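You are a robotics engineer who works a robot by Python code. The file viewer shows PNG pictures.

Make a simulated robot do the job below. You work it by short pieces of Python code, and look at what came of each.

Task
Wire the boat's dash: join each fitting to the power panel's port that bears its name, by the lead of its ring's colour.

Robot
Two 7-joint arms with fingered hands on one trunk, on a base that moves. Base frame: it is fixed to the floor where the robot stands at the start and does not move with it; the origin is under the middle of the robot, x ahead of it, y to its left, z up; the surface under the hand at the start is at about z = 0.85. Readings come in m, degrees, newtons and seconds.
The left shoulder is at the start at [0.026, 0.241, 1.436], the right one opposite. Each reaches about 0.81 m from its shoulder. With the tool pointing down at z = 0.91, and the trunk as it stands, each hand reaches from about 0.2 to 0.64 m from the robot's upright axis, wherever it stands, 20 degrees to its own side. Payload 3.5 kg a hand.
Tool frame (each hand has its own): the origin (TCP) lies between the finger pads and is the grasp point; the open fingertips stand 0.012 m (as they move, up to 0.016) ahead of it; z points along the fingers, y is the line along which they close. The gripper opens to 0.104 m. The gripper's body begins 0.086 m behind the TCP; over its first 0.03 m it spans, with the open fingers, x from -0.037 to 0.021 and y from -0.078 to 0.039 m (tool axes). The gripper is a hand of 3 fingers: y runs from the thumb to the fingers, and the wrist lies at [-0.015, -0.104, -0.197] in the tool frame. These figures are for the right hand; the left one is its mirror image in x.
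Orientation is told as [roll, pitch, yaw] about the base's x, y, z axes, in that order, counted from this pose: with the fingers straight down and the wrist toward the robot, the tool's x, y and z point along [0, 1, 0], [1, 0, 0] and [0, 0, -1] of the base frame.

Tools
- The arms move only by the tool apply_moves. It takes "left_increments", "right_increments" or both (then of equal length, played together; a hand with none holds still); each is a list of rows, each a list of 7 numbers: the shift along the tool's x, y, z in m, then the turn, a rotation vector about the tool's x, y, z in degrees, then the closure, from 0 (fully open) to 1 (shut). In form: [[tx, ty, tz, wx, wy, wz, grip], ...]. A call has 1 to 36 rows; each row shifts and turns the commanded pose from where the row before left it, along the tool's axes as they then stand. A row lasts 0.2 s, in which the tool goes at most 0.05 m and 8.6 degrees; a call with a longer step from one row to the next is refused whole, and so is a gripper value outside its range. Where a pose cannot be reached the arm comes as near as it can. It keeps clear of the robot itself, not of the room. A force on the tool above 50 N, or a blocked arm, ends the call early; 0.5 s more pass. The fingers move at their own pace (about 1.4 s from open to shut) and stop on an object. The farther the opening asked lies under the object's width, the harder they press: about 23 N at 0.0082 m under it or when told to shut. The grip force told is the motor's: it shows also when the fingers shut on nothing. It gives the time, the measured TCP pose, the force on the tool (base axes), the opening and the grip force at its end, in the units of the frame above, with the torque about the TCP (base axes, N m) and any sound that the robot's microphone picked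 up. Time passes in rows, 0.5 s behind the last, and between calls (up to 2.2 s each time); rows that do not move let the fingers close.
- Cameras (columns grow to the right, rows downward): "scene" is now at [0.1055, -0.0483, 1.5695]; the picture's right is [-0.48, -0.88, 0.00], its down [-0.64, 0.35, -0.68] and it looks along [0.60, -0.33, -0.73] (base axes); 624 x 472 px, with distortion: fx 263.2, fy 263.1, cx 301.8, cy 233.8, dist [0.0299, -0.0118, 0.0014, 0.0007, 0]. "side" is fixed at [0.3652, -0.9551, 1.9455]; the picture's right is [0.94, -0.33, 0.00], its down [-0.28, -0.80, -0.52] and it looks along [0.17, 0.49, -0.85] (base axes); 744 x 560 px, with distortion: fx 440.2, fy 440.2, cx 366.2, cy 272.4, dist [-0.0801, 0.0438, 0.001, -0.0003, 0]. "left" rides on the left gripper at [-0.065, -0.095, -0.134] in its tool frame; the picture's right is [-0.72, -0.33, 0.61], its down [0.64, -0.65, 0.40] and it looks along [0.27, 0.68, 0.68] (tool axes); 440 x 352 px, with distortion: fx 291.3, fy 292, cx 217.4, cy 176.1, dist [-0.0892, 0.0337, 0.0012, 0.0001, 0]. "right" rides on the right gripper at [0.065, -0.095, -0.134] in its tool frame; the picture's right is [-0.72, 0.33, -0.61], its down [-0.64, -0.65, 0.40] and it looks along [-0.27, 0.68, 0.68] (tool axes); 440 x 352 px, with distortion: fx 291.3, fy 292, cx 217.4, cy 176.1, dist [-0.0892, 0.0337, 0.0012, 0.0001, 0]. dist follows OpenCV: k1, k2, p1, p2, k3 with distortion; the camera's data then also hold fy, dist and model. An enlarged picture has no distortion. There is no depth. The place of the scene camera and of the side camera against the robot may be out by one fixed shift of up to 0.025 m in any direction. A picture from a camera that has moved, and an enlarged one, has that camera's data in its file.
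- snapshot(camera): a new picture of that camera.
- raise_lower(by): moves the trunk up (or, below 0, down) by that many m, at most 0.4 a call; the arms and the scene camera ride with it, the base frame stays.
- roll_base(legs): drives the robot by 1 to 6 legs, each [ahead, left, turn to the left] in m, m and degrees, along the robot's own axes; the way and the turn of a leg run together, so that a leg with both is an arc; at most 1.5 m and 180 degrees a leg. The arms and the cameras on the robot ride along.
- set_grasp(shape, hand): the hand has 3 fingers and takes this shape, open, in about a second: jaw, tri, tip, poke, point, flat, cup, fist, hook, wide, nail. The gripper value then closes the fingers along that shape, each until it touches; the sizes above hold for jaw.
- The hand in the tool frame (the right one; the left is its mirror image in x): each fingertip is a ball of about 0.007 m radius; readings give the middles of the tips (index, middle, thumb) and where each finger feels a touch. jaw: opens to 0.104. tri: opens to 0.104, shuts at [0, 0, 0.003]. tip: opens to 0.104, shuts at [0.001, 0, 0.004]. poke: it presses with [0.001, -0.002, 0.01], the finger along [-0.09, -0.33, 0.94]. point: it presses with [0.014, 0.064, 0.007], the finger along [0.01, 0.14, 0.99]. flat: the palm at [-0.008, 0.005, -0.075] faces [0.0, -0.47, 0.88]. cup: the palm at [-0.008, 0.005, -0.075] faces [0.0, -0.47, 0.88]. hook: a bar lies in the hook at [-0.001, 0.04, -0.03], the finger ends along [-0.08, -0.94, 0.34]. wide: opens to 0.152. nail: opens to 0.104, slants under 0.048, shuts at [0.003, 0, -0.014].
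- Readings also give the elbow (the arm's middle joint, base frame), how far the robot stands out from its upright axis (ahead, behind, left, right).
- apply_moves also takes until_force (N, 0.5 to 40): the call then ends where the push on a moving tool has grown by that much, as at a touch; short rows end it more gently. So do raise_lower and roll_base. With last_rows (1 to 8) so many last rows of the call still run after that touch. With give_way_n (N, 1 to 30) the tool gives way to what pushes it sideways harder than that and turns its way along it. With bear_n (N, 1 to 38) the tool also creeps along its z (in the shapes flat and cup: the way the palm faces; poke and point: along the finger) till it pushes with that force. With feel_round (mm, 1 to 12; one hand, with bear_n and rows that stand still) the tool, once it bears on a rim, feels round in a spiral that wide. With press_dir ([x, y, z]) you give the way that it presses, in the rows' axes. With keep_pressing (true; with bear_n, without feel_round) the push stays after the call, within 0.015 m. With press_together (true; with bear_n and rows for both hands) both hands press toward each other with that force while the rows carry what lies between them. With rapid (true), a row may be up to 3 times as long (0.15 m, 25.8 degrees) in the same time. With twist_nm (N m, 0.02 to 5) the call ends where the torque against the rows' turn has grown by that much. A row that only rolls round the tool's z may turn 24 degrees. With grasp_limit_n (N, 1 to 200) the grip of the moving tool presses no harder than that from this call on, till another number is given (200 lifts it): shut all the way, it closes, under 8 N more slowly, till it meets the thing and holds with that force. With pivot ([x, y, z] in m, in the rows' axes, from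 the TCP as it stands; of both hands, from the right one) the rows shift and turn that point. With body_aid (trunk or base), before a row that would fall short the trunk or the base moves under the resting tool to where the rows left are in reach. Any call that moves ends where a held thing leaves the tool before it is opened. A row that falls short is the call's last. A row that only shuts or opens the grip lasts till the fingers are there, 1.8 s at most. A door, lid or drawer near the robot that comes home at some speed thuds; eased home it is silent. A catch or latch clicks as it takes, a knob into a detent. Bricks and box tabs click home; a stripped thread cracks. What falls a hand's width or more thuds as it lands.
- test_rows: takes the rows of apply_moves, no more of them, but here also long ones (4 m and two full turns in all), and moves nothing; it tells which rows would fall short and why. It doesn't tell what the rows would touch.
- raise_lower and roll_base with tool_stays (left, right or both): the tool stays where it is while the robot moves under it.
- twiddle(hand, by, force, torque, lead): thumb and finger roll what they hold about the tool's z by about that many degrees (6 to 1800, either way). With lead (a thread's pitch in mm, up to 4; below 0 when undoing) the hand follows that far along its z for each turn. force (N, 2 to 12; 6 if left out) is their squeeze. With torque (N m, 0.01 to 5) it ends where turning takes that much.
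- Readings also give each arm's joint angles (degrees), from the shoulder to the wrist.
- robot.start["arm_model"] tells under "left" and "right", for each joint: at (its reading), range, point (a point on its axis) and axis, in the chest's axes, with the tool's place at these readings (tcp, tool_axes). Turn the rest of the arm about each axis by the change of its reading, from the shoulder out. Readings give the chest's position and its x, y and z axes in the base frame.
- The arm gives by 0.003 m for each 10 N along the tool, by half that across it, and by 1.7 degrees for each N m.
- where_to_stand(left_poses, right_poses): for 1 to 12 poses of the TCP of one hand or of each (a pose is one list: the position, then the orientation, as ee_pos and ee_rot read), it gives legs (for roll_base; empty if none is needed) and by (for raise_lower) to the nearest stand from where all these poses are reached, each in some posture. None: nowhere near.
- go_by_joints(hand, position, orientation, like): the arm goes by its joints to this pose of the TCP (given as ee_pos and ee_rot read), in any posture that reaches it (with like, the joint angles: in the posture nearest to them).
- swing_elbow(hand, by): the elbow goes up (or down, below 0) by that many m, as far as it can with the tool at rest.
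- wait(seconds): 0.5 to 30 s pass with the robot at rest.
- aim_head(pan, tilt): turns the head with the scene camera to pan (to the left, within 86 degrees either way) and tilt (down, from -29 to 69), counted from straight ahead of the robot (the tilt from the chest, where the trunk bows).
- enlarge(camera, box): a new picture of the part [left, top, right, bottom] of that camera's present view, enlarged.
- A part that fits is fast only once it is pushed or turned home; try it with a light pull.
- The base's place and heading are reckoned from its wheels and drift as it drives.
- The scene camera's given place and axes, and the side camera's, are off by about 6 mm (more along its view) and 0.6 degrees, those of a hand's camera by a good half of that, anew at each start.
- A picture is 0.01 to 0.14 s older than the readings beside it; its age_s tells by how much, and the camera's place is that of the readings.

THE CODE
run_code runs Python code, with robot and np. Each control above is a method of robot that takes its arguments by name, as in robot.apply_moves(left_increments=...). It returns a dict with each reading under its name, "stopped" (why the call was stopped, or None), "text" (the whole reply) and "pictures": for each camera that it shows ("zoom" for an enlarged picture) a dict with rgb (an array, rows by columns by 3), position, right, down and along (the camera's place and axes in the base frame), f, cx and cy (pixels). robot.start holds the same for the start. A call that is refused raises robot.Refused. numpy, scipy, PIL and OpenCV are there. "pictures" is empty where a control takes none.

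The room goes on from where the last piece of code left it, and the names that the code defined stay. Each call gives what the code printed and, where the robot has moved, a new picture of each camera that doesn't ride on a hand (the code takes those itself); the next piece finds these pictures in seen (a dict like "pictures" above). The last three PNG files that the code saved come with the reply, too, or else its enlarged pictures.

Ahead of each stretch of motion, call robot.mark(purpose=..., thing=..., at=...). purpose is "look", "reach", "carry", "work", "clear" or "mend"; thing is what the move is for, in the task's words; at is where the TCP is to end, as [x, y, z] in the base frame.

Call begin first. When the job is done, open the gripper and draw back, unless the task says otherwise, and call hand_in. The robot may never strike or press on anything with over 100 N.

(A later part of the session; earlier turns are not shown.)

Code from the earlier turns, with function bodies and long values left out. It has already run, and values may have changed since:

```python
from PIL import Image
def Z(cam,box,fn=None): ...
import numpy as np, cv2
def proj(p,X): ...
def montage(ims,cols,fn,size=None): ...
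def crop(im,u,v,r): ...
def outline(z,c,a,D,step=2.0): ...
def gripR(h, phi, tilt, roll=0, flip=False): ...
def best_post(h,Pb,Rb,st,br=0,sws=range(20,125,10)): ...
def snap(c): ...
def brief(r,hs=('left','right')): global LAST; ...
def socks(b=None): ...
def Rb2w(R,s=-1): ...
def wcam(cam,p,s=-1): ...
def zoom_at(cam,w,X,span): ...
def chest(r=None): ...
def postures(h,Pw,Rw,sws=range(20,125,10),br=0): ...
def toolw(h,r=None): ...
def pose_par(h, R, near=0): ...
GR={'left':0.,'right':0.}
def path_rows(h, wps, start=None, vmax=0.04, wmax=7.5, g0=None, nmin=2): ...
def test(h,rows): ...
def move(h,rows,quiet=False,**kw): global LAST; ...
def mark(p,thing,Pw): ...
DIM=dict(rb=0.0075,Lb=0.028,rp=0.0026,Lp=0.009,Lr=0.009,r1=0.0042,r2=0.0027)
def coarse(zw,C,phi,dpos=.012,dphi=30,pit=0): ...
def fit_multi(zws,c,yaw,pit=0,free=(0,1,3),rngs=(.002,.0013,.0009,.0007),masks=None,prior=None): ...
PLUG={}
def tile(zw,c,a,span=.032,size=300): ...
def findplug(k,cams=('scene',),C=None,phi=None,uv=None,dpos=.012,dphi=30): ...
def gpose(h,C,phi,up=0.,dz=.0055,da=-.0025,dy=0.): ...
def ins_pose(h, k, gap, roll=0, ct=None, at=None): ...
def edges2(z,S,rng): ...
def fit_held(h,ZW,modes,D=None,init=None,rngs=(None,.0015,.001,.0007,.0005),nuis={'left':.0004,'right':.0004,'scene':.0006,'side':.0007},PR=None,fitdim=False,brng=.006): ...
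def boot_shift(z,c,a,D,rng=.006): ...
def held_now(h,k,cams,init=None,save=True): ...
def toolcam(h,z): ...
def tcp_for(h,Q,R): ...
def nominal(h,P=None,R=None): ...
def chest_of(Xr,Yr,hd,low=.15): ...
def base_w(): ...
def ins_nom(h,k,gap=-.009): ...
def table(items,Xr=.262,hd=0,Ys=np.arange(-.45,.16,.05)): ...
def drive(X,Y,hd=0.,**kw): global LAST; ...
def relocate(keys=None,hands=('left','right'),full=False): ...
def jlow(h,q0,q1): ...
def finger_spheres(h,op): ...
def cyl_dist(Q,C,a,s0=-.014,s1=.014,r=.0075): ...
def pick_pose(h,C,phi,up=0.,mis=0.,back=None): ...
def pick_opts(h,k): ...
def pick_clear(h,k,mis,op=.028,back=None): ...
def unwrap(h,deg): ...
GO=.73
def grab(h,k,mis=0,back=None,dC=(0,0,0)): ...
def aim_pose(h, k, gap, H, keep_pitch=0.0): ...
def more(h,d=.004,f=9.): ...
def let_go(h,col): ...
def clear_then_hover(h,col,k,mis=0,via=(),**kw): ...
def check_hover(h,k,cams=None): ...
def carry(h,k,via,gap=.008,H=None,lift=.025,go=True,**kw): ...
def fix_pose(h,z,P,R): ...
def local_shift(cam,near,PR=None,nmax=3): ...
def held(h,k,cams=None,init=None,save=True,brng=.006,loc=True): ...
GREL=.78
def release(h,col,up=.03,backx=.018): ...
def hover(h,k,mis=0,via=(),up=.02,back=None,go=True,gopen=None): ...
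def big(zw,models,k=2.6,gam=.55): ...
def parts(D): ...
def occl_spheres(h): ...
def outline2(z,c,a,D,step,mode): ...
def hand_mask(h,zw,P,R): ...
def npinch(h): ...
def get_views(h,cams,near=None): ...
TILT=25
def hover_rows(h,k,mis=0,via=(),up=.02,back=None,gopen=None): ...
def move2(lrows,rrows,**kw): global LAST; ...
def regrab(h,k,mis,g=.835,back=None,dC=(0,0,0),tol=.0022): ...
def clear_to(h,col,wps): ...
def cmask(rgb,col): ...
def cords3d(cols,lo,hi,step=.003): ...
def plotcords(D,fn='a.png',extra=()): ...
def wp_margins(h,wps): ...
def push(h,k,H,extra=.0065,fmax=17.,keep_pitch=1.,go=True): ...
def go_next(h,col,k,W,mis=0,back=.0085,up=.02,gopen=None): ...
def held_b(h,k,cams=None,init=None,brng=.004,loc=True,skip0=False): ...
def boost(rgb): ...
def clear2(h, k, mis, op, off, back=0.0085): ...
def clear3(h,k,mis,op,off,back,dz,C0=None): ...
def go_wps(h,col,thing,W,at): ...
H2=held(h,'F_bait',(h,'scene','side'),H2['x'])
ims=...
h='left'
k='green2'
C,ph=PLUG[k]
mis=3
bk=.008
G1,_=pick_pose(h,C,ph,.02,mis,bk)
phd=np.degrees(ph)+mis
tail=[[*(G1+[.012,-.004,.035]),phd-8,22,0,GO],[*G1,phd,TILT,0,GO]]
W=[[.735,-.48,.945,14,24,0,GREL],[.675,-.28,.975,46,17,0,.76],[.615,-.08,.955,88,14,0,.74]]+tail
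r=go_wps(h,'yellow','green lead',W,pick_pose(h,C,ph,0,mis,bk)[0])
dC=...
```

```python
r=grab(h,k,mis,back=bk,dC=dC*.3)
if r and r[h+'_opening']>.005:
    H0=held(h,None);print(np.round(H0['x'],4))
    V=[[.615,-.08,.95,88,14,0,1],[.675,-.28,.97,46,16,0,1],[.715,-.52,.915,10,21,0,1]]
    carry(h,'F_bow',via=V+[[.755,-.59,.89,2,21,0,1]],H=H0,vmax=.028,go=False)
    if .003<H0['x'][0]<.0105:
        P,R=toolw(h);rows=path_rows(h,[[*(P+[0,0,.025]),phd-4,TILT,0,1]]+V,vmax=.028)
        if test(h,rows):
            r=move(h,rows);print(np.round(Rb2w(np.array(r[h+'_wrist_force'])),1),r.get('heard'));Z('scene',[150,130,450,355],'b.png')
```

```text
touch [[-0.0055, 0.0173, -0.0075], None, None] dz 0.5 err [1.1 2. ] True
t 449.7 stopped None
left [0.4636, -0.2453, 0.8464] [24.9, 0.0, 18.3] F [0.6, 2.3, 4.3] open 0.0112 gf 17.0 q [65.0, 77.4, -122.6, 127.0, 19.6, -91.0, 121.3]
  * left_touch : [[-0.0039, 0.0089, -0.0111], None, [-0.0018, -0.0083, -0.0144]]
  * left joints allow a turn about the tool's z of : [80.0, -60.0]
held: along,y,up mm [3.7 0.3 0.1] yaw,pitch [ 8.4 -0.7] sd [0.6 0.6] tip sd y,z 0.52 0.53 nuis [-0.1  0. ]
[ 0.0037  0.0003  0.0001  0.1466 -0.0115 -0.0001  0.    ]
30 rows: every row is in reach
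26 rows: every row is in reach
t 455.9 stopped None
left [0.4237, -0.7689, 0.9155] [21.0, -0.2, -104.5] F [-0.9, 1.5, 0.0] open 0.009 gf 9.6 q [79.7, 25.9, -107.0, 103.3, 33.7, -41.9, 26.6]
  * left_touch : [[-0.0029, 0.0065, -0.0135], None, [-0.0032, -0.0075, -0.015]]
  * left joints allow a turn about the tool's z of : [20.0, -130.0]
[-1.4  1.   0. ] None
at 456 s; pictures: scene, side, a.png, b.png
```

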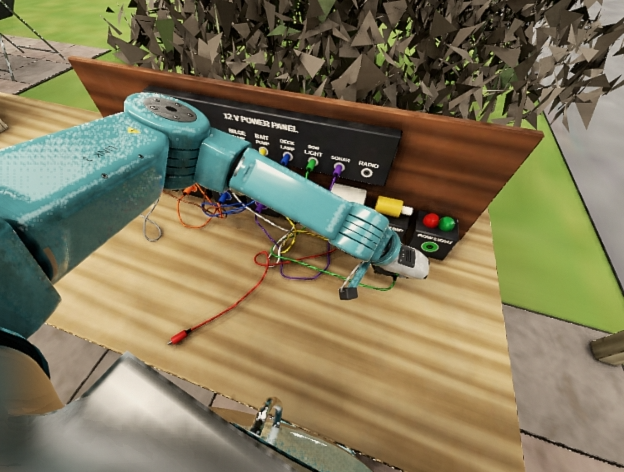

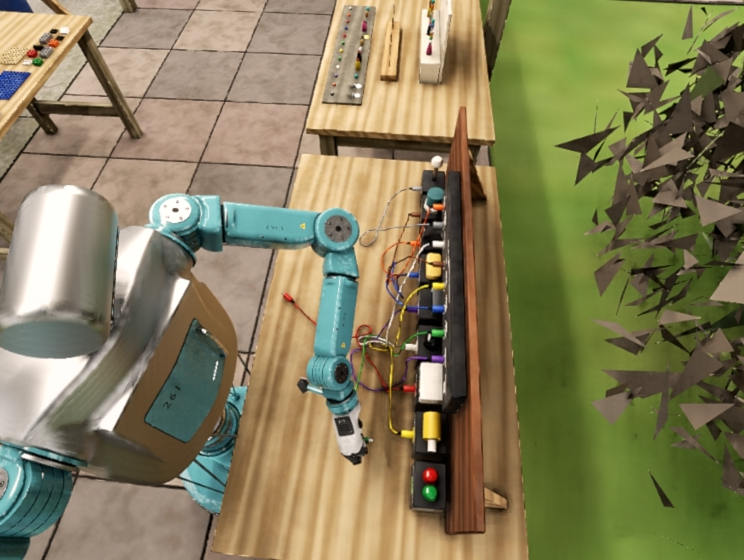

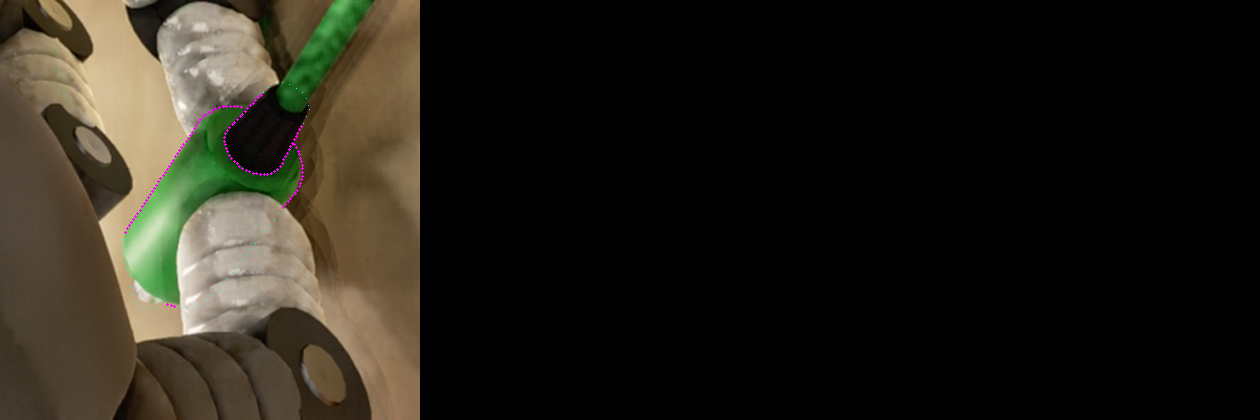

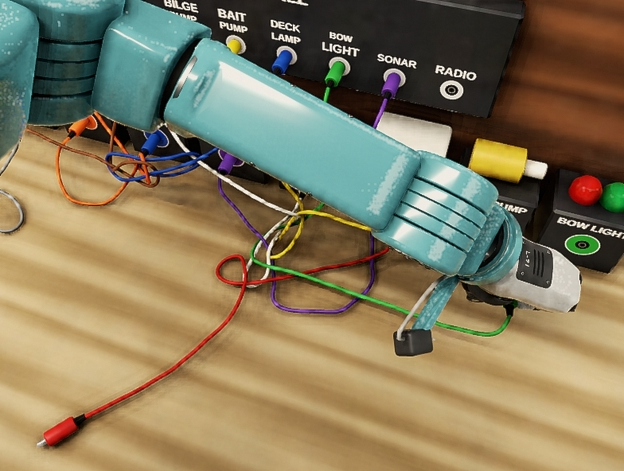

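```python
H0=held(h,None,(h,'scene'),H0['x']);montage(H0['ims'],3,'b.png')
r=carry(h,'F_bow',via=[],H=H0,vmax=.022,lift=0)
if r: H=held(h,'F_bow',(h,'scene','side'),H0['x']);Z('scene',[150,130,450,355],'c.png');print(np.round(Rb2w(np.array(r[h+'_wrist_force'])),1),r.get('heard'))
```

```text
held: along,y,up mm [ 6.3 -0.1 -0.4] yaw,pitch [0.7 8.1] sd [0.5 0.5] tip sd y,z 0.48 0.59 nuis [ 0.3  0.3  0.7 -0.7]
9 rows: every row is in reach
t 461.6 stopped None
left [0.468, -0.8746, 0.8797] [21.0, -0.2, -114.4] F [-0.5, 0.4, -0.2] open 0.0087 gf 20.7 q [81.4, 4.7, -114.8, 61.2, 82.9, -19.6, -22.1]
  * left_touch : [[-0.0032, 0.0063, -0.0132], None, [-0.0031, -0.0081, -0.015]]
  * left joints allow a turn about the tool's z of : [0.0, 0.0]
   left shift [0. 0. 0.] []
   scene shift [0.1 0.1 0.1] ['F_bait', 'F_radio']
held: along,y,up mm [ 5.4 -0.3 -0.2] yaw,pitch [1.6 9.1] sd [0.6 0.6] tip sd y,z 0.51 0.62 nuis [ 0.4  0.4  0.9 -0.5]
held: along,y,up mm [ 6.2 -0.  -0.7] yaw,pitch [1.6 9.3] sd [0.3 0.4] tip sd y,z 0.35 0.51 nuis [ 0.4  0.1  0.8 -0.2  1.1 -0.2]
tip-socket mm [-9.7  0.4  1.3] axis deg [-1.5  5.2]
[-0.6  0.2 -0.2] None
at 464 s; pictures: scene, side, b.png, a.png, c.png
```

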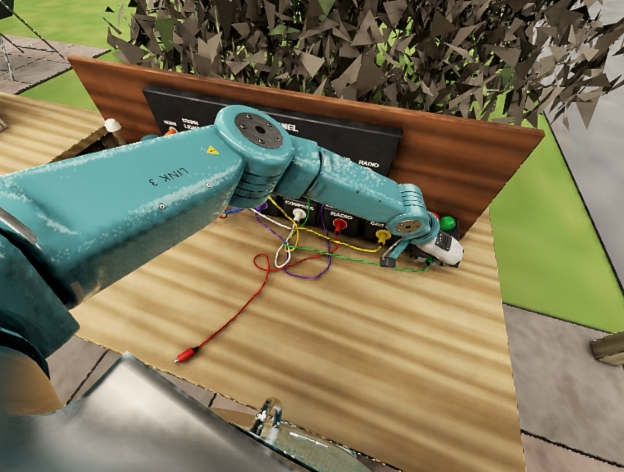

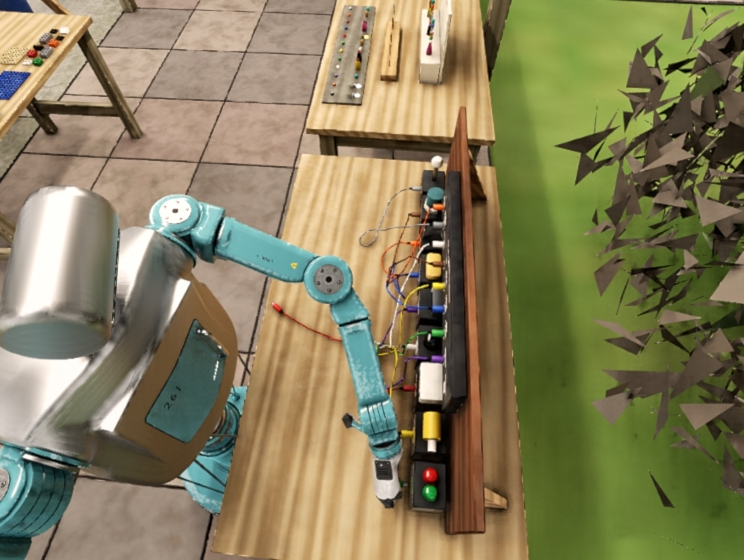

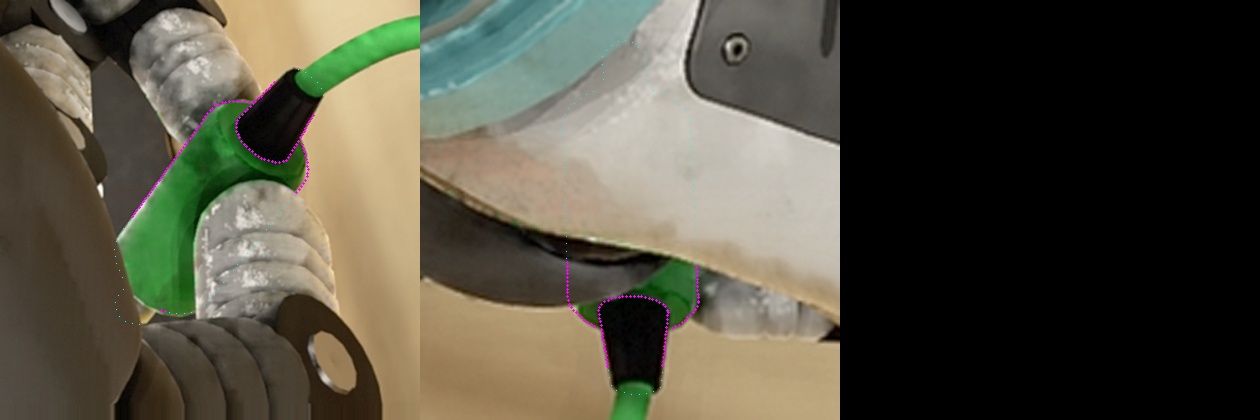

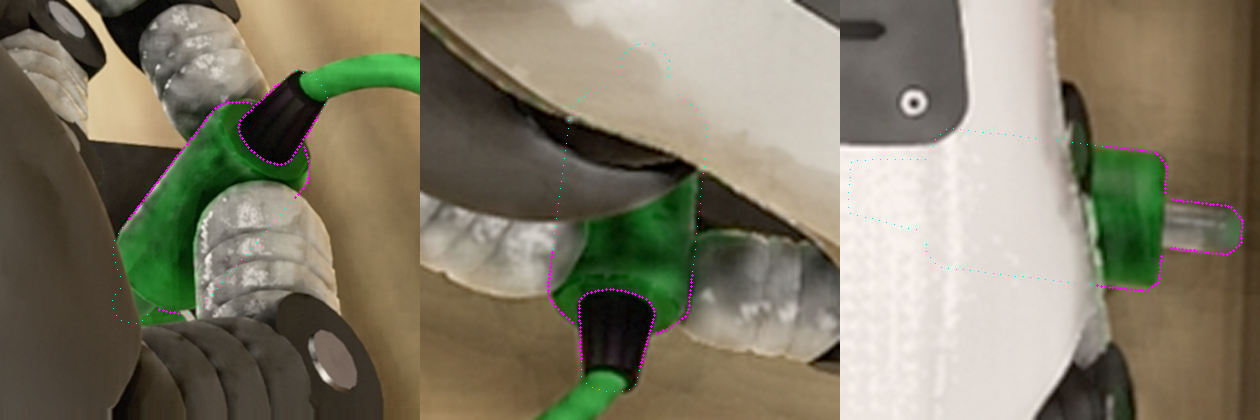

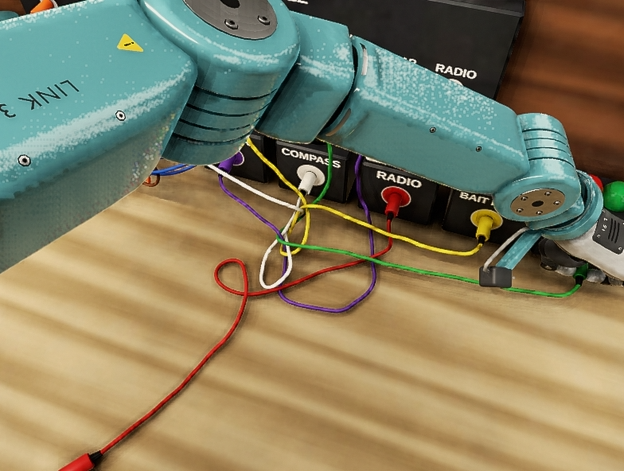

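```python
H['ct']=H['ct']+H['PR'][1].T@np.array([0,-.0004,0])
r=push(h,'F_bow',H,extra=.008,keep_pitch=1.5)
if r: H2=held(h,'F_bow',(h,'scene'),H['x'])
o,i=findplug('red1',('scene','side'),uv=(187,355),phi=150,dpos=.02,dphi=25);montage(i,2,'b.png')
```

```text
11 rows: every row is in reach
t 468.9 stopped None
left [0.4854, -0.8838, 0.8792] [17.1, 0.3, -113.1] F [-12.0, 9.0, -0.2] open 0.0095 gf 22.4 q [76.4, 1.2, -104.5, 47.3, 98.5, -28.0, -44.8]
  * left_touch : [[-0.0025, 0.0054, -0.0132], None, [-0.0055, -0.0091, -0.0165]]
  * left joints allow a turn about the tool's z of : [10.0, 0.0]
  * heard : snap
F [-14.6   3.2  -0.2] heard snap
tip [11.6 -1.4 -0.3]
   left shift [0. 0. 0.] []
   scene shift [0.  0.1 0. ] ['F_bait', 'F_radio']
held: along,y,up mm [ 3.2 -0.3 -0. ] yaw,pitch [-3.1  9.2] sd [0.6 0.6] tip sd y,z 0.55 0.62 nuis [ 0.3  0.3  0.8 -0.3]
tip-socket mm [8.7 1.4 0.2] axis deg [4.4 1.3]
red1 scene [ 0.4445 -0.1785  0.8574] 143.9 score 0.94 err 0.15
red1 side [ 0.4448 -0.1782  0.8574] 143.8 score 0.92 err 0.16
at 469 s; pictures: scene, side, a.png, b.png
```

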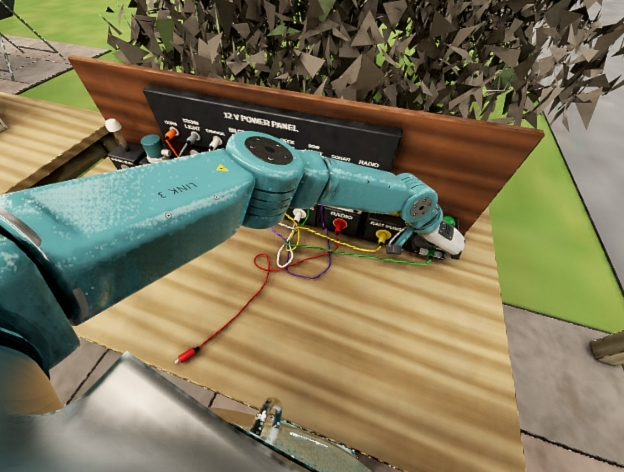

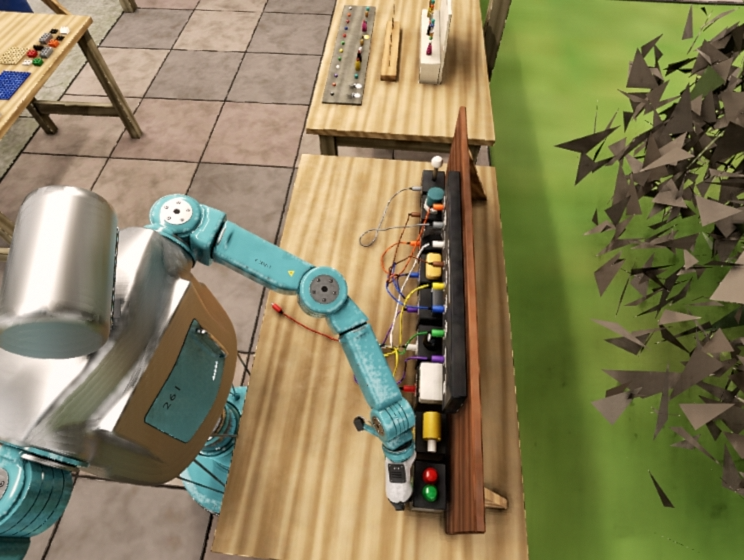

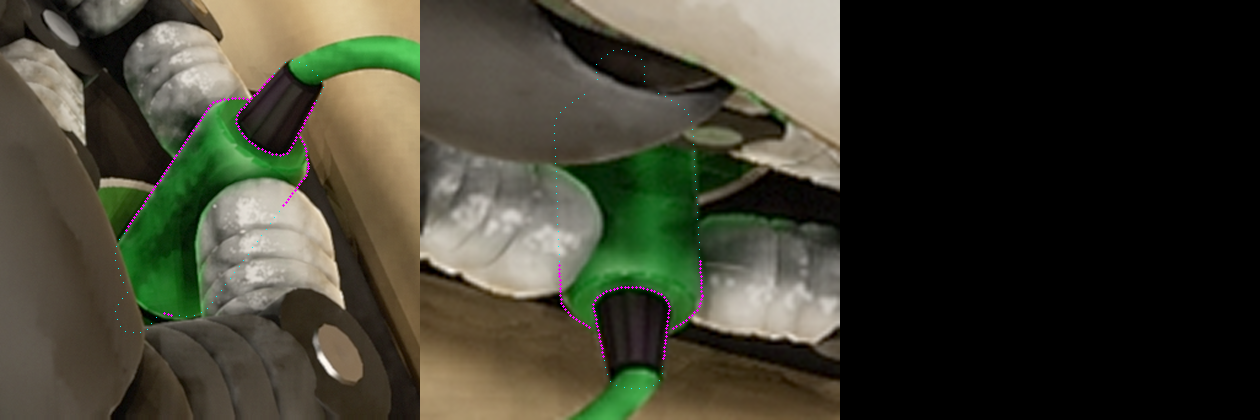

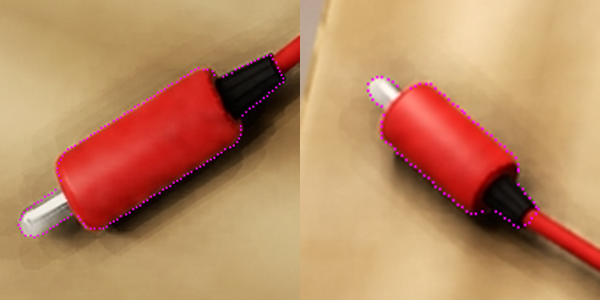

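```python
pick_opts('left','red1')
C,ph=PLUG['red1']
for Xr in (.254,.21,.17):
    for dz in (0,.05,.1):
        row=[]
        for Yr in (-.456,-.50):
            row.append([int(best_post('left',*PR,(Xr,Yr,-9.2,dz))[0]) for PR in (pick_pose('left',C,ph,0,0),pick_pose('left',C,ph,.04,0),pick_pose('left',C,ph,0,-15),(np.array([.52,-.22,.91]),gripR('left',np.radians(100),18)),ins_nom('left','P_radio'))])
        print(Xr,dz,row)
```

```text
red1 mis -20 clear (318.7, 'wall') margin 2
red1 mis -10 clear (323.3, 'wall') margin 2
red1 mis 0 clear (329.3, 'wall') margin 4
red1 mis 10 clear (336.5, 'wall') margin 0
red1 mis 20 clear (344.7, 'wall') margin 2
0.254 0 [[3, 2, 1, -5, 60], [7, 2, 6, -6, 59]]
0.254 0.05 [[3, 2, 1, -5, 60], [7, 2, 6, -6, 59]]
0.254 0.1 [[3, 2, 1, -5, 60], [7, 2, 6, -6, 59]]
0.21 0 [[8, 8, 7, 0, 46], [9, 7, 9, -1, 49]]
0.21 0.05 [[8, 8, 7, 0, 46], [9, 7, 9, -1, 49]]
0.21 0.1 [[8, 8, 7, 0, 46], [9, 7, 9, -1, 49]]
0.17 0 [[12, 10, 9, 4, 27], [11, 9, 14, 3, 30]]
0.17 0.05 [[12, 10, 9, 4, 27], [11, 9, 14, 3, 30]]
0.17 0.1 [[12, 10, 9, 4, 27], [11, 9, 14, 3, 30]]
at 469 s; pictures: none, as the robot has not moved
```

```python
def post_dz(h,Pw,Rw,dz,dx=0,sws=range(20,135,10)):
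    return max([p[0] for p in postures(h,Pw-[dx,0,dz],Rw,sws)] or [-99])
for dx in (0,-.04):
  for dz in (0,.04,.08,.12,.15):
    print(dx,dz,[post_dz('left',*PR,dz,dx) for PR in (pick_pose('left',C,ph,0,0),pick_pose('left',C,ph,.04,0),pick_pose('left',C,ph,0,-15),(np.array([.52,-.22,.91]),gripR('left',np.radians(100),18)),(np.array([.62,-.3,.96]),gripR('left',np.radians(50),15)),ins_nom('left','P_radio'))])
```

```text
0 0 [4, 2, 2, -6, -2, 61]
0 0.04 [7, 5, 5, 2, 3, 59]
0 0.08 [9, 8, 11, 10, 9, 57]
0 0.12 [12, 11, 17, 19, 16, 55]
0 0.15 [16, 13, 22, 25, 22, 53]
-0.04 0 [8, 8, 7, -1, 5, 55]
-0.04 0.04 [10, 10, 10, 6, 10, 54]
-0.04 0.08 [12, 12, 14, 14, 16, 51]
-0.04 0.12 [17, 14, 21, 22, 22, 48]
-0.04 0.15 [21, 16, 25, 29, 28, 43]
at 469 s; pictures: none, as the robot has not moved
```

```python
h='left';k='red1'
r=clear_to(h,'green',[[.75,-.585,.925,10,23,0,GO]])
if r:
    C,ph=PLUG[k];mark('reach','red lead',pick_pose(h,C,ph)[0])
    r=robot.raise_lower(by=.15);brief(r);print(r.get('heard'),toolw(h)[0],chest()[0])
    local_shift('scene',socks()['P_radio'])
    o,i=findplug(k,('scene','side'),dpos=.015,dphi=20);montage(i,2,'a.png');pick_opts(h,k)
    C,ph=PLUG[k];mis=-2;bk=.008;G1,_=pick_pose(h,C,ph,.02,mis,bk);phd=np.degrees(ph)+mis
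    W=[[.63,-.38,1.01,58,18,0,GO],[.505,-.215,.935,120,22,0,GO],[*(G1+[.008,-.005,.025]),phd-2,TILT,0,GO],[*G1,phd,TILT,0,GO]];print(wp_margins(h,W))
    rows=path_rows(h,W)
    if test(h,rows):
        r=move(h,rows);print('err',np.round((toolw(h)[0]-G1)*1000,1));dC=check_hover(h,k,(h,'side'))
```

```text
5 rows: every row is in reach
t 472.1 stopped None
left [0.4329, -0.8441, 0.9264] [22.9, 0.1, -104.3] F [0.2, -1.2, 0.0] open 0.0282 gf 0.1 q [85.6, 11.7, -111.1, 87.2, 41.8, -37.4, 26.4]
  * left joints allow a turn about the tool's z of : [10.0, -120.0]
t 474.6 stopped None
left [0.4325, -0.8439, 1.0755] [22.8, 0.1, -104.4] F [-0.3, -1.1, 0.4] open 0.0282 gf 0.0 q [62.7, 12.6, -82.7, 81.5, 40.9, -49.1, -1.7]
right [0.0755, -1.0953, 1.1493] [-12.2, -0.4, 26.5] F [-0.7, -0.4, -0.5] open 0.0262 gf 0.0 q [60.7, 97.5, -79.9, 106.0, 121.5, -41.6, -74.9]
None [ 0.7514 -0.5847  1.0756] [ 0.0345 -0.5248  1.4345]
   scene shift [-0.   0.1  0. ] ['F_radio', 'F_bait', 'F_compass']
red1 scene [ 0.4446 -0.1786  0.8574] 143.8 score 0.94 err 0.12
red1 side [ 0.4448 -0.1784  0.8574] 143.9 score 0.92 err 0.12
red1 mis -20 clear (318.6, 'wall') margin 24
red1 mis -10 clear (323.2, 'wall') margin 19
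red1 mis 0 clear (329.2, 'wall') margin 18
red1 mis 10 clear (336.4, 'wall') margin 19
red1 mis 20 clear (344.6, 'wall') margin 16
[23, 13, 16, 16]
21 rows: every row is in reach
t 479.2 stopped None
left [0.325, -0.3558, 0.8656] [24.9, 0.1, 27.3] F [-0.4, 0.2, 0.1] open 0.0282 gf 0.0 q [-2.3, 34.2, -58.8, 101.7, -7.1, -108.5, 111.4]
  * left joints allow a turn about the tool's z of : [120.0, -50.0]
err [-0.5 -0.5 -0.9]
red1 left [ 0.4453 -0.1791  0.8574] 143.7 score 0.67 err 0.2
red1 side [ 0.4442 -0.1775  0.8574] 146.6 score 0.36 err 0.56
hand cam - planned [ 0.7 -0.5  0. ] -0.1
at 479 s; pictures: scene, side, a.png
```

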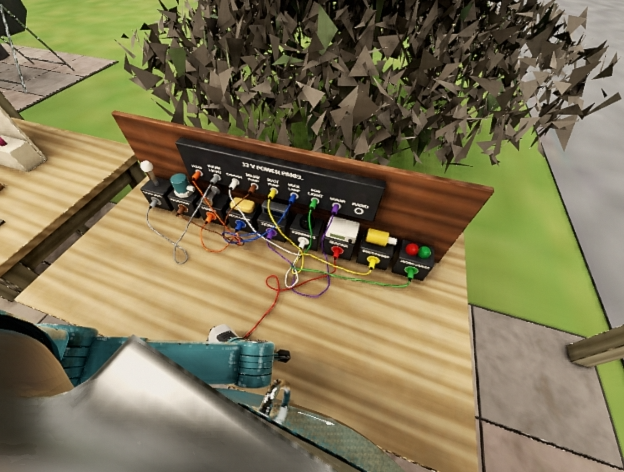

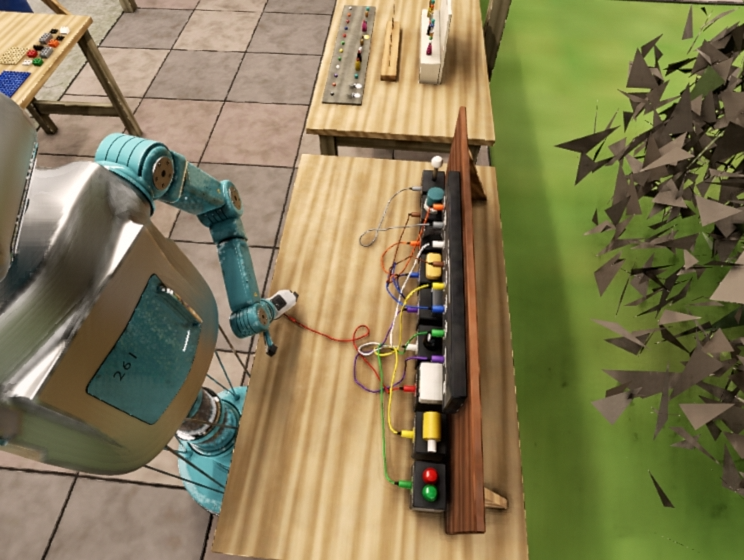

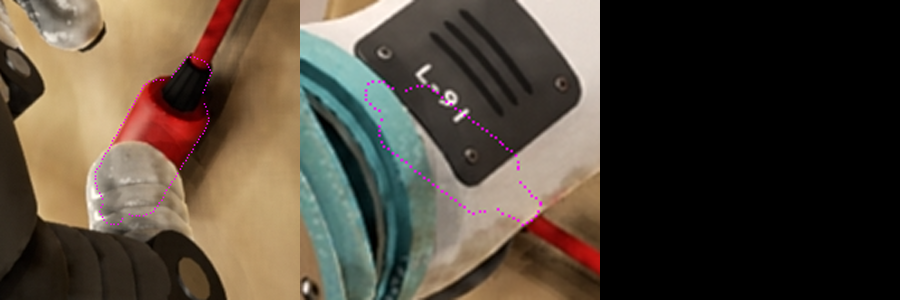

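```python
r=grab(h,k,mis,back=.0085,dC=dC*.3)
if r and r[h+'_opening']>.005:
    H0=held(h,None);print(np.round(H0['x'],4));montage(H0['ims'],3,'b.png')
    if .003<H0['x'][0]<.0105:
        V=[[.53,-.23,.93,105,20,0,1],[.65,-.34,1.0,48,18,0,1],[.765,-.41,1.04,9,20,0,1]];print(wp_margins(h,V))
        r=carry(h,'P_radio',via=V,H=H0,vmax=.03)
        if r: H=held(h,'P_radio',(h,'scene','side'),H0['x'])
```

```text
touch [[-0.0065, 0.0172, -0.0067], None, None] dz 1.1 err [-0.2 -1. ] True
t 483.1 stopped None
left [0.3212, -0.3485, 0.8475] [24.8, 0.0, 27.7] F [-0.5, -0.4, 2.8] open 0.0093 gf 10.1 q [-3.1, 33.2, -58.7, 97.5, -7.7, -104.9, 112.6]
  * left_touch : [[-0.0024, 0.006, -0.0136], None, [-0.0015, -0.0081, -0.0133]]
  * left joints allow a turn about the tool's z of : [120.0, -60.0]
held: along,y,up mm [ 7.4 -0.3 -0.9] yaw,pitch [-5.4  2.5] sd [1.1 0.9] tip sd y,z 0.82 0.7 nuis [-0.   0.3]
[ 0.0074 -0.0003 -0.0009 -0.0947  0.0437 -0.      0.0003]
[26, 24, 51]
24 rows: every row is in reach
t 488.5 stopped None
left [0.5865, -0.7304, 1.0099] [20.7, 0.3, -114.4] F [-0.4, -0.1, -0.9] open 0.0085 gf 10.3 q [63.0, 26.4, -85.5, 57.9, 98.8, -33.5, -71.4]
  * left_touch : [[-0.0026, 0.0065, -0.0122], None, [-0.0015, -0.0084, -0.0125]]
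  * left joints allow a turn about the tool's z of : [30.0, -10.0]
   left shift [0.8 0.1 0.3] ['F_radio']
   scene shift [ 0.1  0.1 -0.1] ['P_bow', 'F_radio', 'F_bait']
held: along,y,up mm [ 7.1 -0.2 -1.8] yaw,pitch [-2.4  6.9] sd [0.6 0.5] tip sd y,z 0.51 0.58 nuis [ 0.1  0.3  0.2 -0. ]
held: along,y,up mm [ 7.1 -0.4 -1.7] yaw,pitch [-2.3  6.8] sd [0.3 0.4] tip sd y,z 0.35 0.47 nuis [ 0.1  0.3  0.3  0.   0.2 -0.4]
tip-socket mm [-10.   -0.5  -3.2] axis deg [2.3 2.5]
at 489 s; pictures: scene, side, b.png, a.png
```

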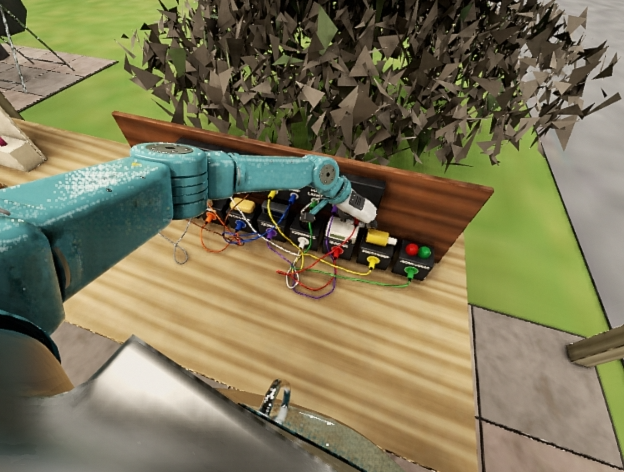

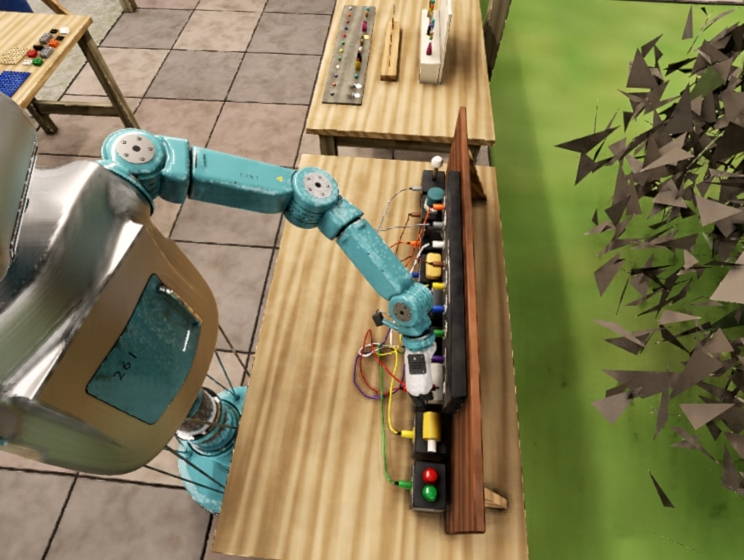

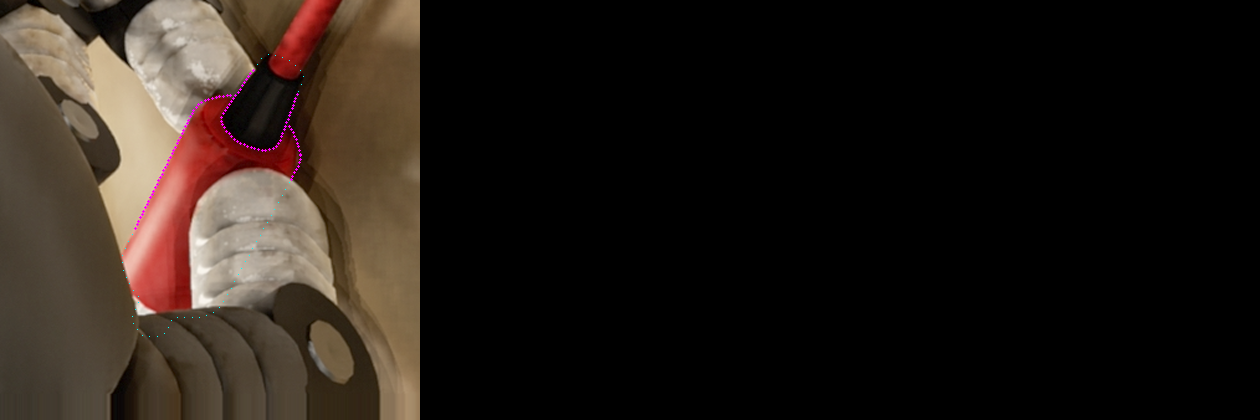

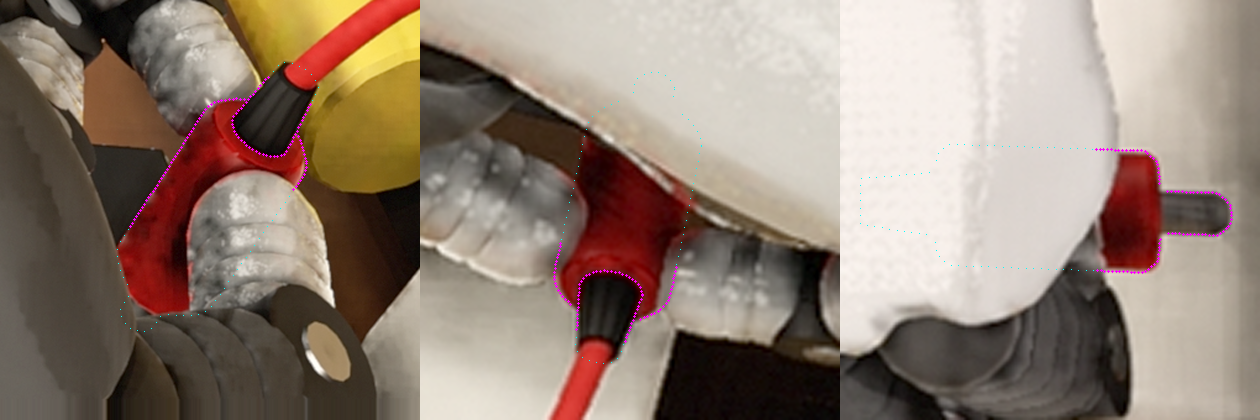

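```python
r=push(h,'P_radio',H,extra=.008)
if r: H2=held(h,'P_radio',(h,'scene'),H['x'])
```

```text
11 rows: every row is in reach
t 491.5 stopped None
left [0.6066, -0.738, 1.0142] [19.1, 0.4, -117.3] F [-12.1, 6.6, -1.1] open 0.0096 gf 23.9 q [63.2, 19.0, -78.7, 41.1, 106.5, -43.2, -87.6]
  * left_touch : [[-0.0034, 0.0067, -0.012], None, [-0.0045, -0.0079, -0.0129]]
  * left joints allow a turn about the tool's z of : [10.0, -20.0]
  * heard : snap
F [-13.7   1.   -1.1] heard snap
tip [11.6 -1.  -0.2]
   left shift [0. 0. 0.] []
   scene shift [-0.   0.1 -0. ] ['F_radio', 'F_bait', 'P_deck']
held: along,y,up mm [ 4.5 -0.4 -1.5] yaw,pitch [-4.1  5.8] sd [0.6 0.5] tip sd y,z 0.54 0.57 nuis [ 0.3  0.1  0.  -0.5]
tip-socket mm [ 9.  -0.1 -0.6] axis deg [ 1.2 -0.1]
at 492 s; pictures: scene, side, a.png
```

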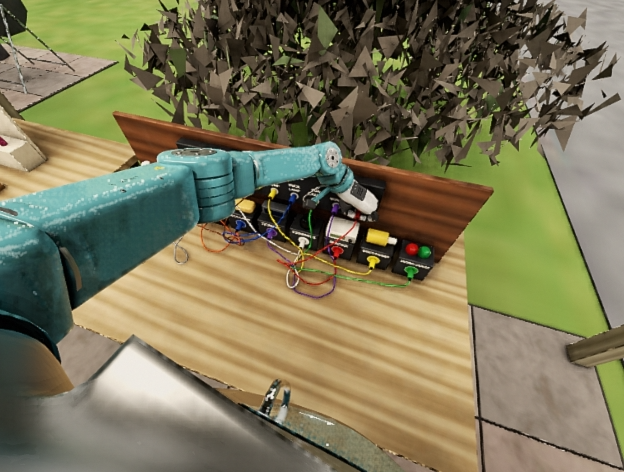

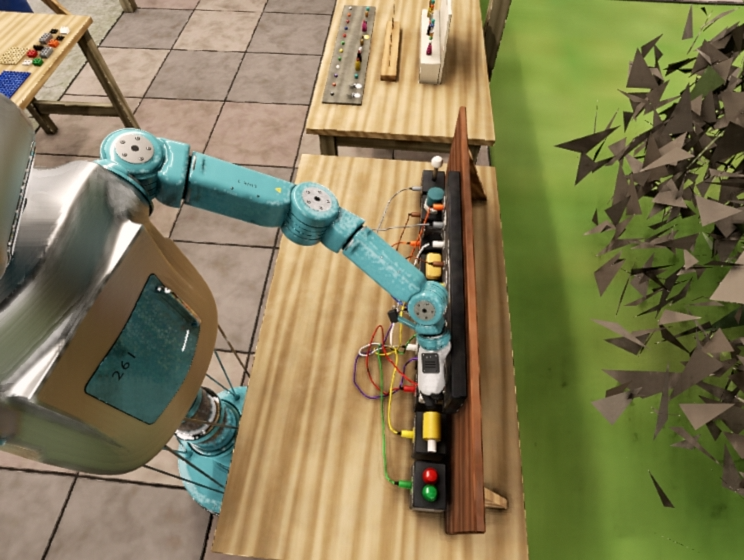

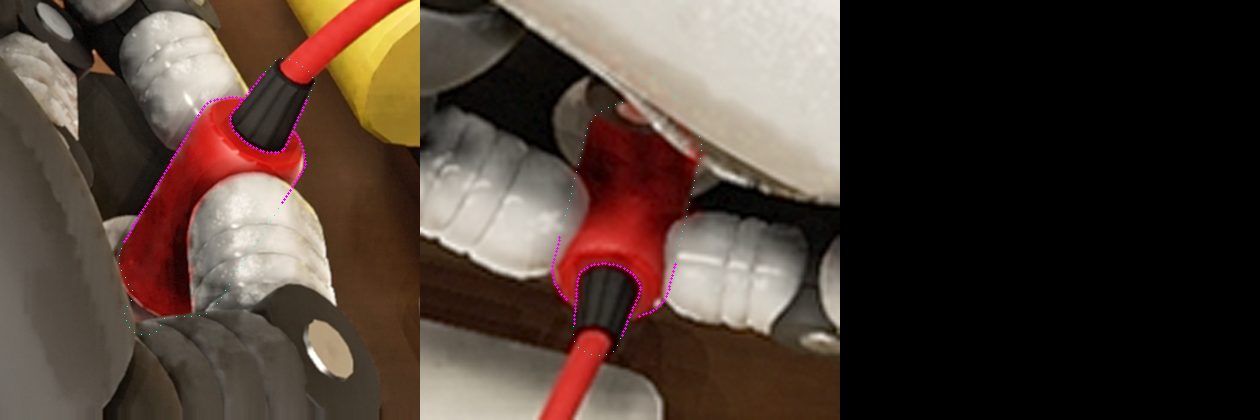

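```python
h='left';pre,v0=release(h,'red')
W=[v0,[.755,-.40,1.075,10,20,0,.70],[.62,-.22,1.08,35,15,0,.25],[.55,-.06,1.05,52,12,0,0.]];print(wp_margins(h,W))
if test(h,path_rows(h,W)):
    mark('clear','red lead',W[-1][:3]);move(h,pre,quiet=True)
    L=path_rows(h,W);n=len(L);Rr=[[0,0,0,0,0,0,float(GR['right']*max(0,1-(i+1)/8))] for i in range(n)]
    r=move2(L,Rr)
Z('scene',[135,135,305,275],'a.png');Z('scene',[270,170,440,305],'b.png');Z('side',[345,165,475,520],'c.png');
```

```text
[50, 44, 9, 17]
16 rows: every row is in reach
16 ['every row is in reach']
t 496.8 stopped None
left [0.4655, -0.282, 1.048] [11.9, -0.2, -62.5] F [0.9, -0.3, -0.3] open 0.0903 gf 0.1 q [56.5, 109.1, -110.7, 127.4, -5.9, -10.7, 59.1]
right [0.0739, -1.0952, 1.1501] [-12.2, -0.2, 26.5] F [1.5, 0.0, -0.1] open 0.0984 gf 0.1 q [61.1, 97.9, -79.4, 106.3, 121.4, -42.2, -74.4]
  * left joints allow a turn about the tool's z of : [190.0, -120.0]
  * right joints allow a turn about the tool's z of : [20.0, -150.0]
at 497 s; pictures: scene, side, a.png, b.png, c.png
```

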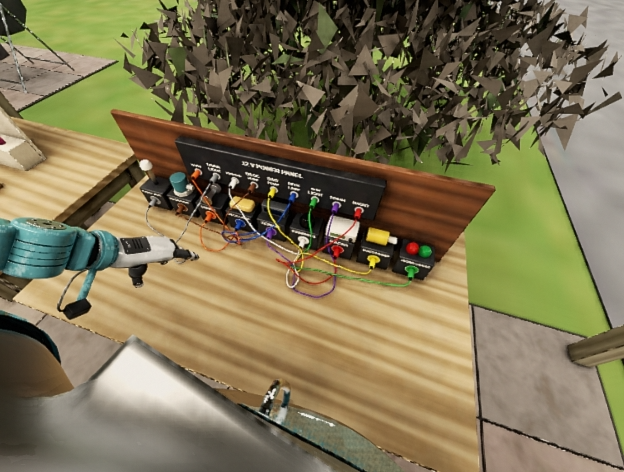

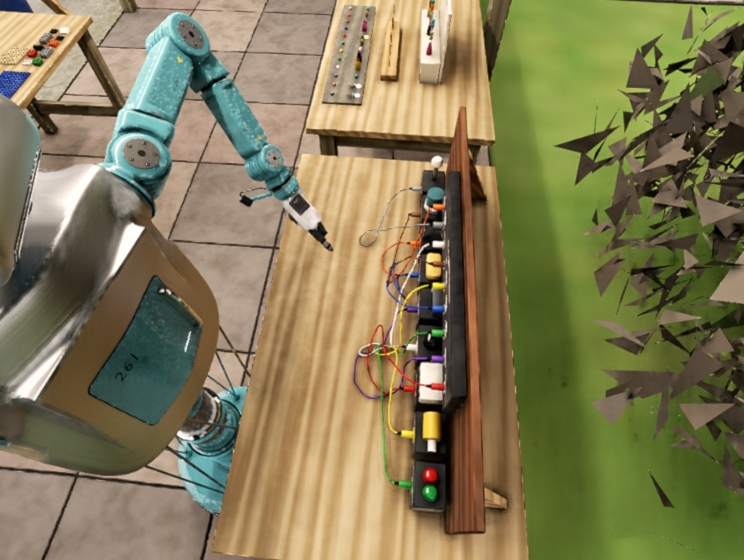

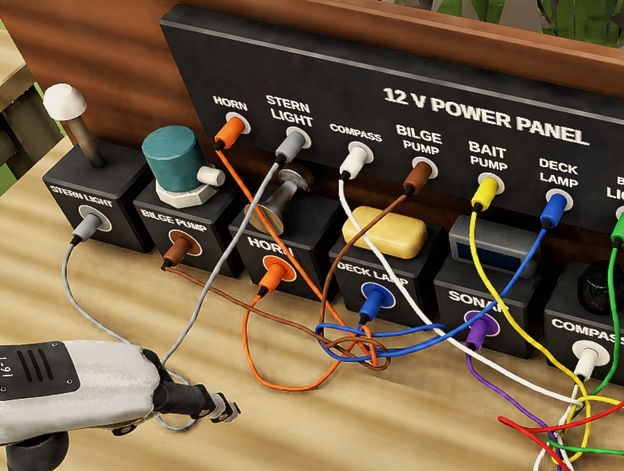

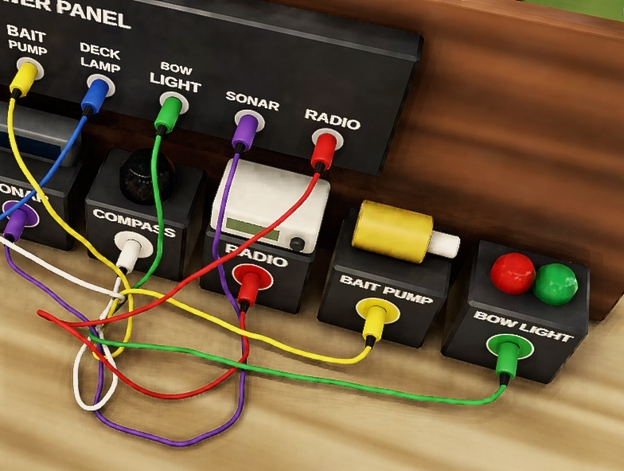

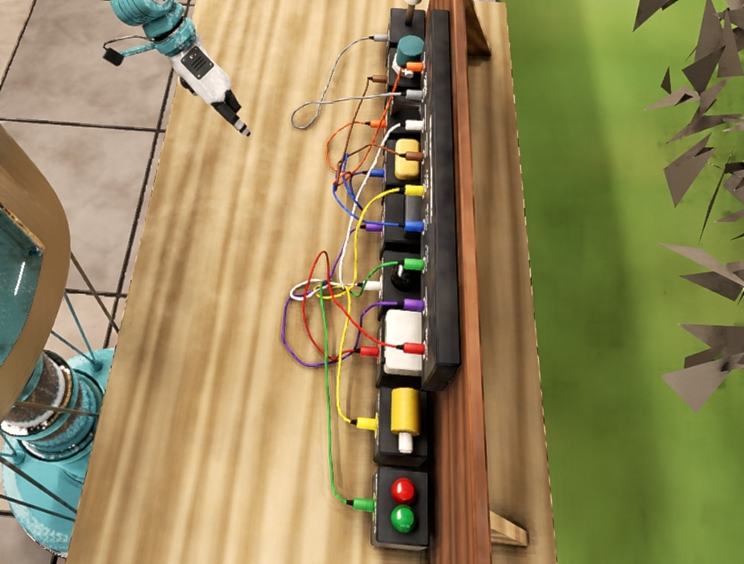

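```python
w=wcam('side',snap('side'));S=socks();tiles=[]
for k in S:
    c=S[k]-[.014,0,0];z=zoom_at('side',w,c,.06);zw=wcam('side',z)
    uv=proj(zw,c);s_=z['f']/np.linalg.norm(c-zw['position']);rad=int(.03*s_)
    im=cv2.resize((255*(crop(z['rgb'],round(uv[0])+.5,round(uv[1])+.5,rad)/255.)**.75).astype(np.uint8),(300,300),interpolation=cv2.INTER_CUBIC);kk=150/rad
    for s in outline(zw,c,np.array([1.,0,0]),DIM,.002*s_): cv2.circle(im,(int((s[4]-round(uv[0])-.5)*kk+150),int((s[5]-round(uv[1])-.5)*kk+150)),1,(255,0,255),-1)
    cv2.putText(im,k,(5,20),0,.6,(0,255,255),2);tiles.append(im)
F=[t for t,k in zip(tiles,S) if k[0]=='F'];Pp=[t for t,k in zip(tiles,S) if k[0]=='P']
Image.fromarray(np.vstack([np.hstack(F[i:i+3]) for i in (0,3,6)])).save('a.png');Image.fromarray(np.vstack([np.hstack(Pp[i:i+3]) for i in (0,3,6)])).save('b.png')
```

```text
at 501 s; pictures: a.png, b.png
```

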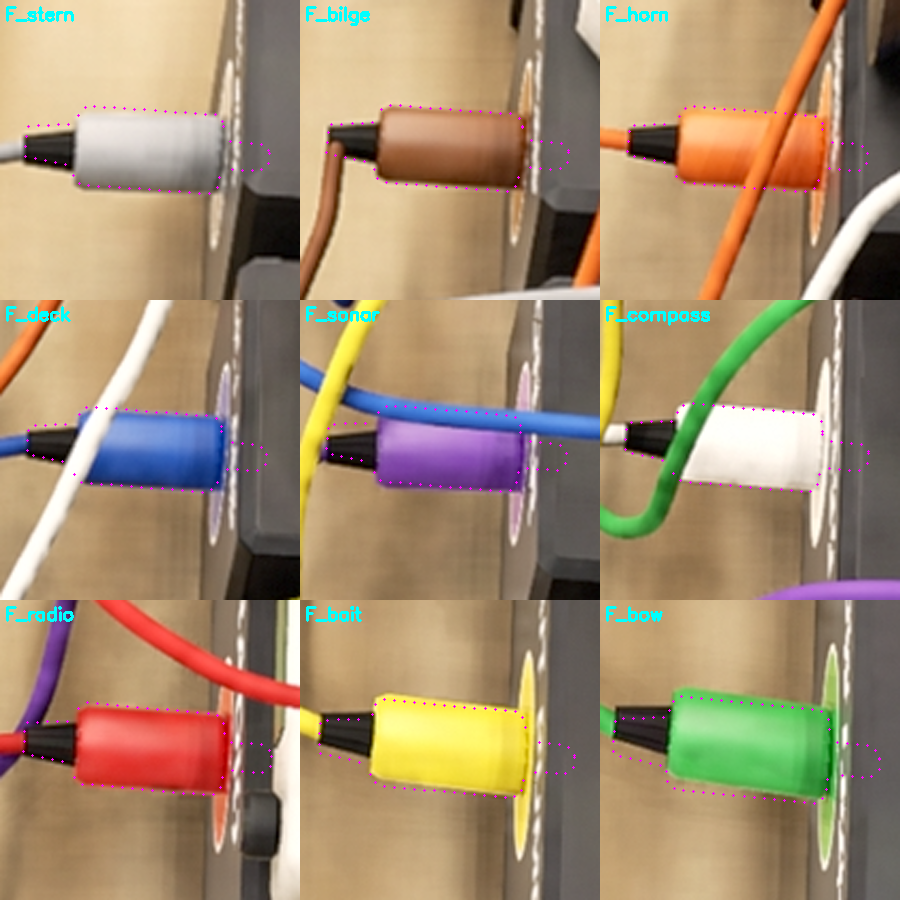

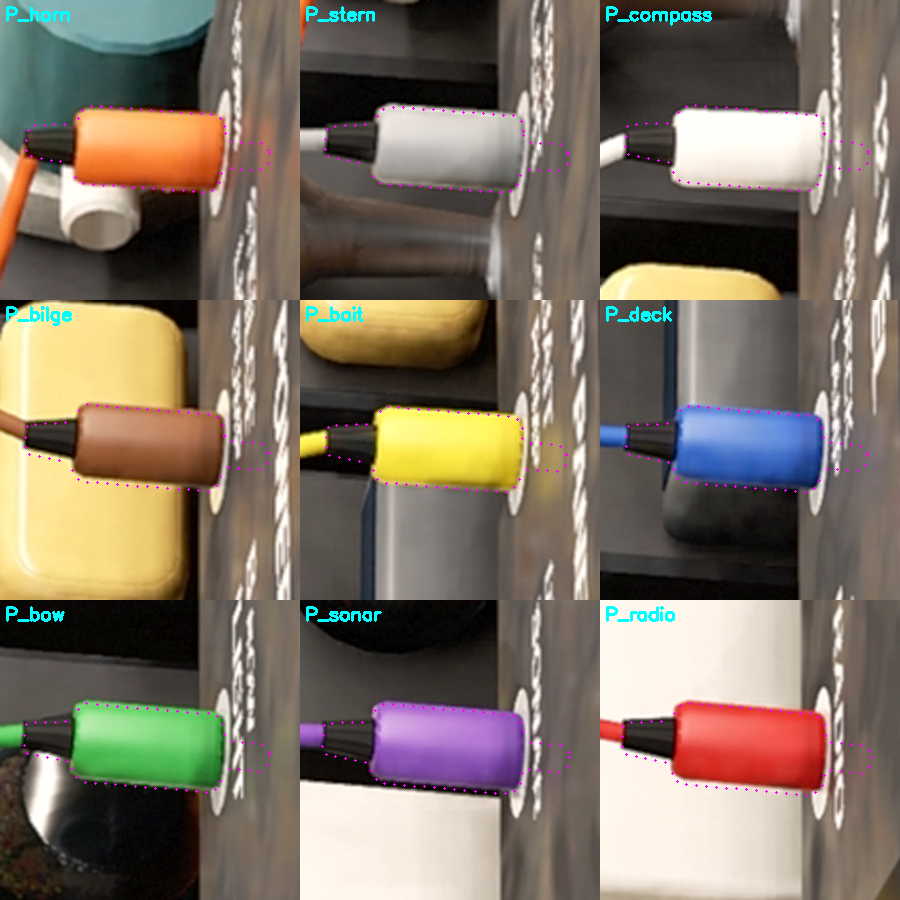

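Request:
hand_in()

```text
Handed in.
```

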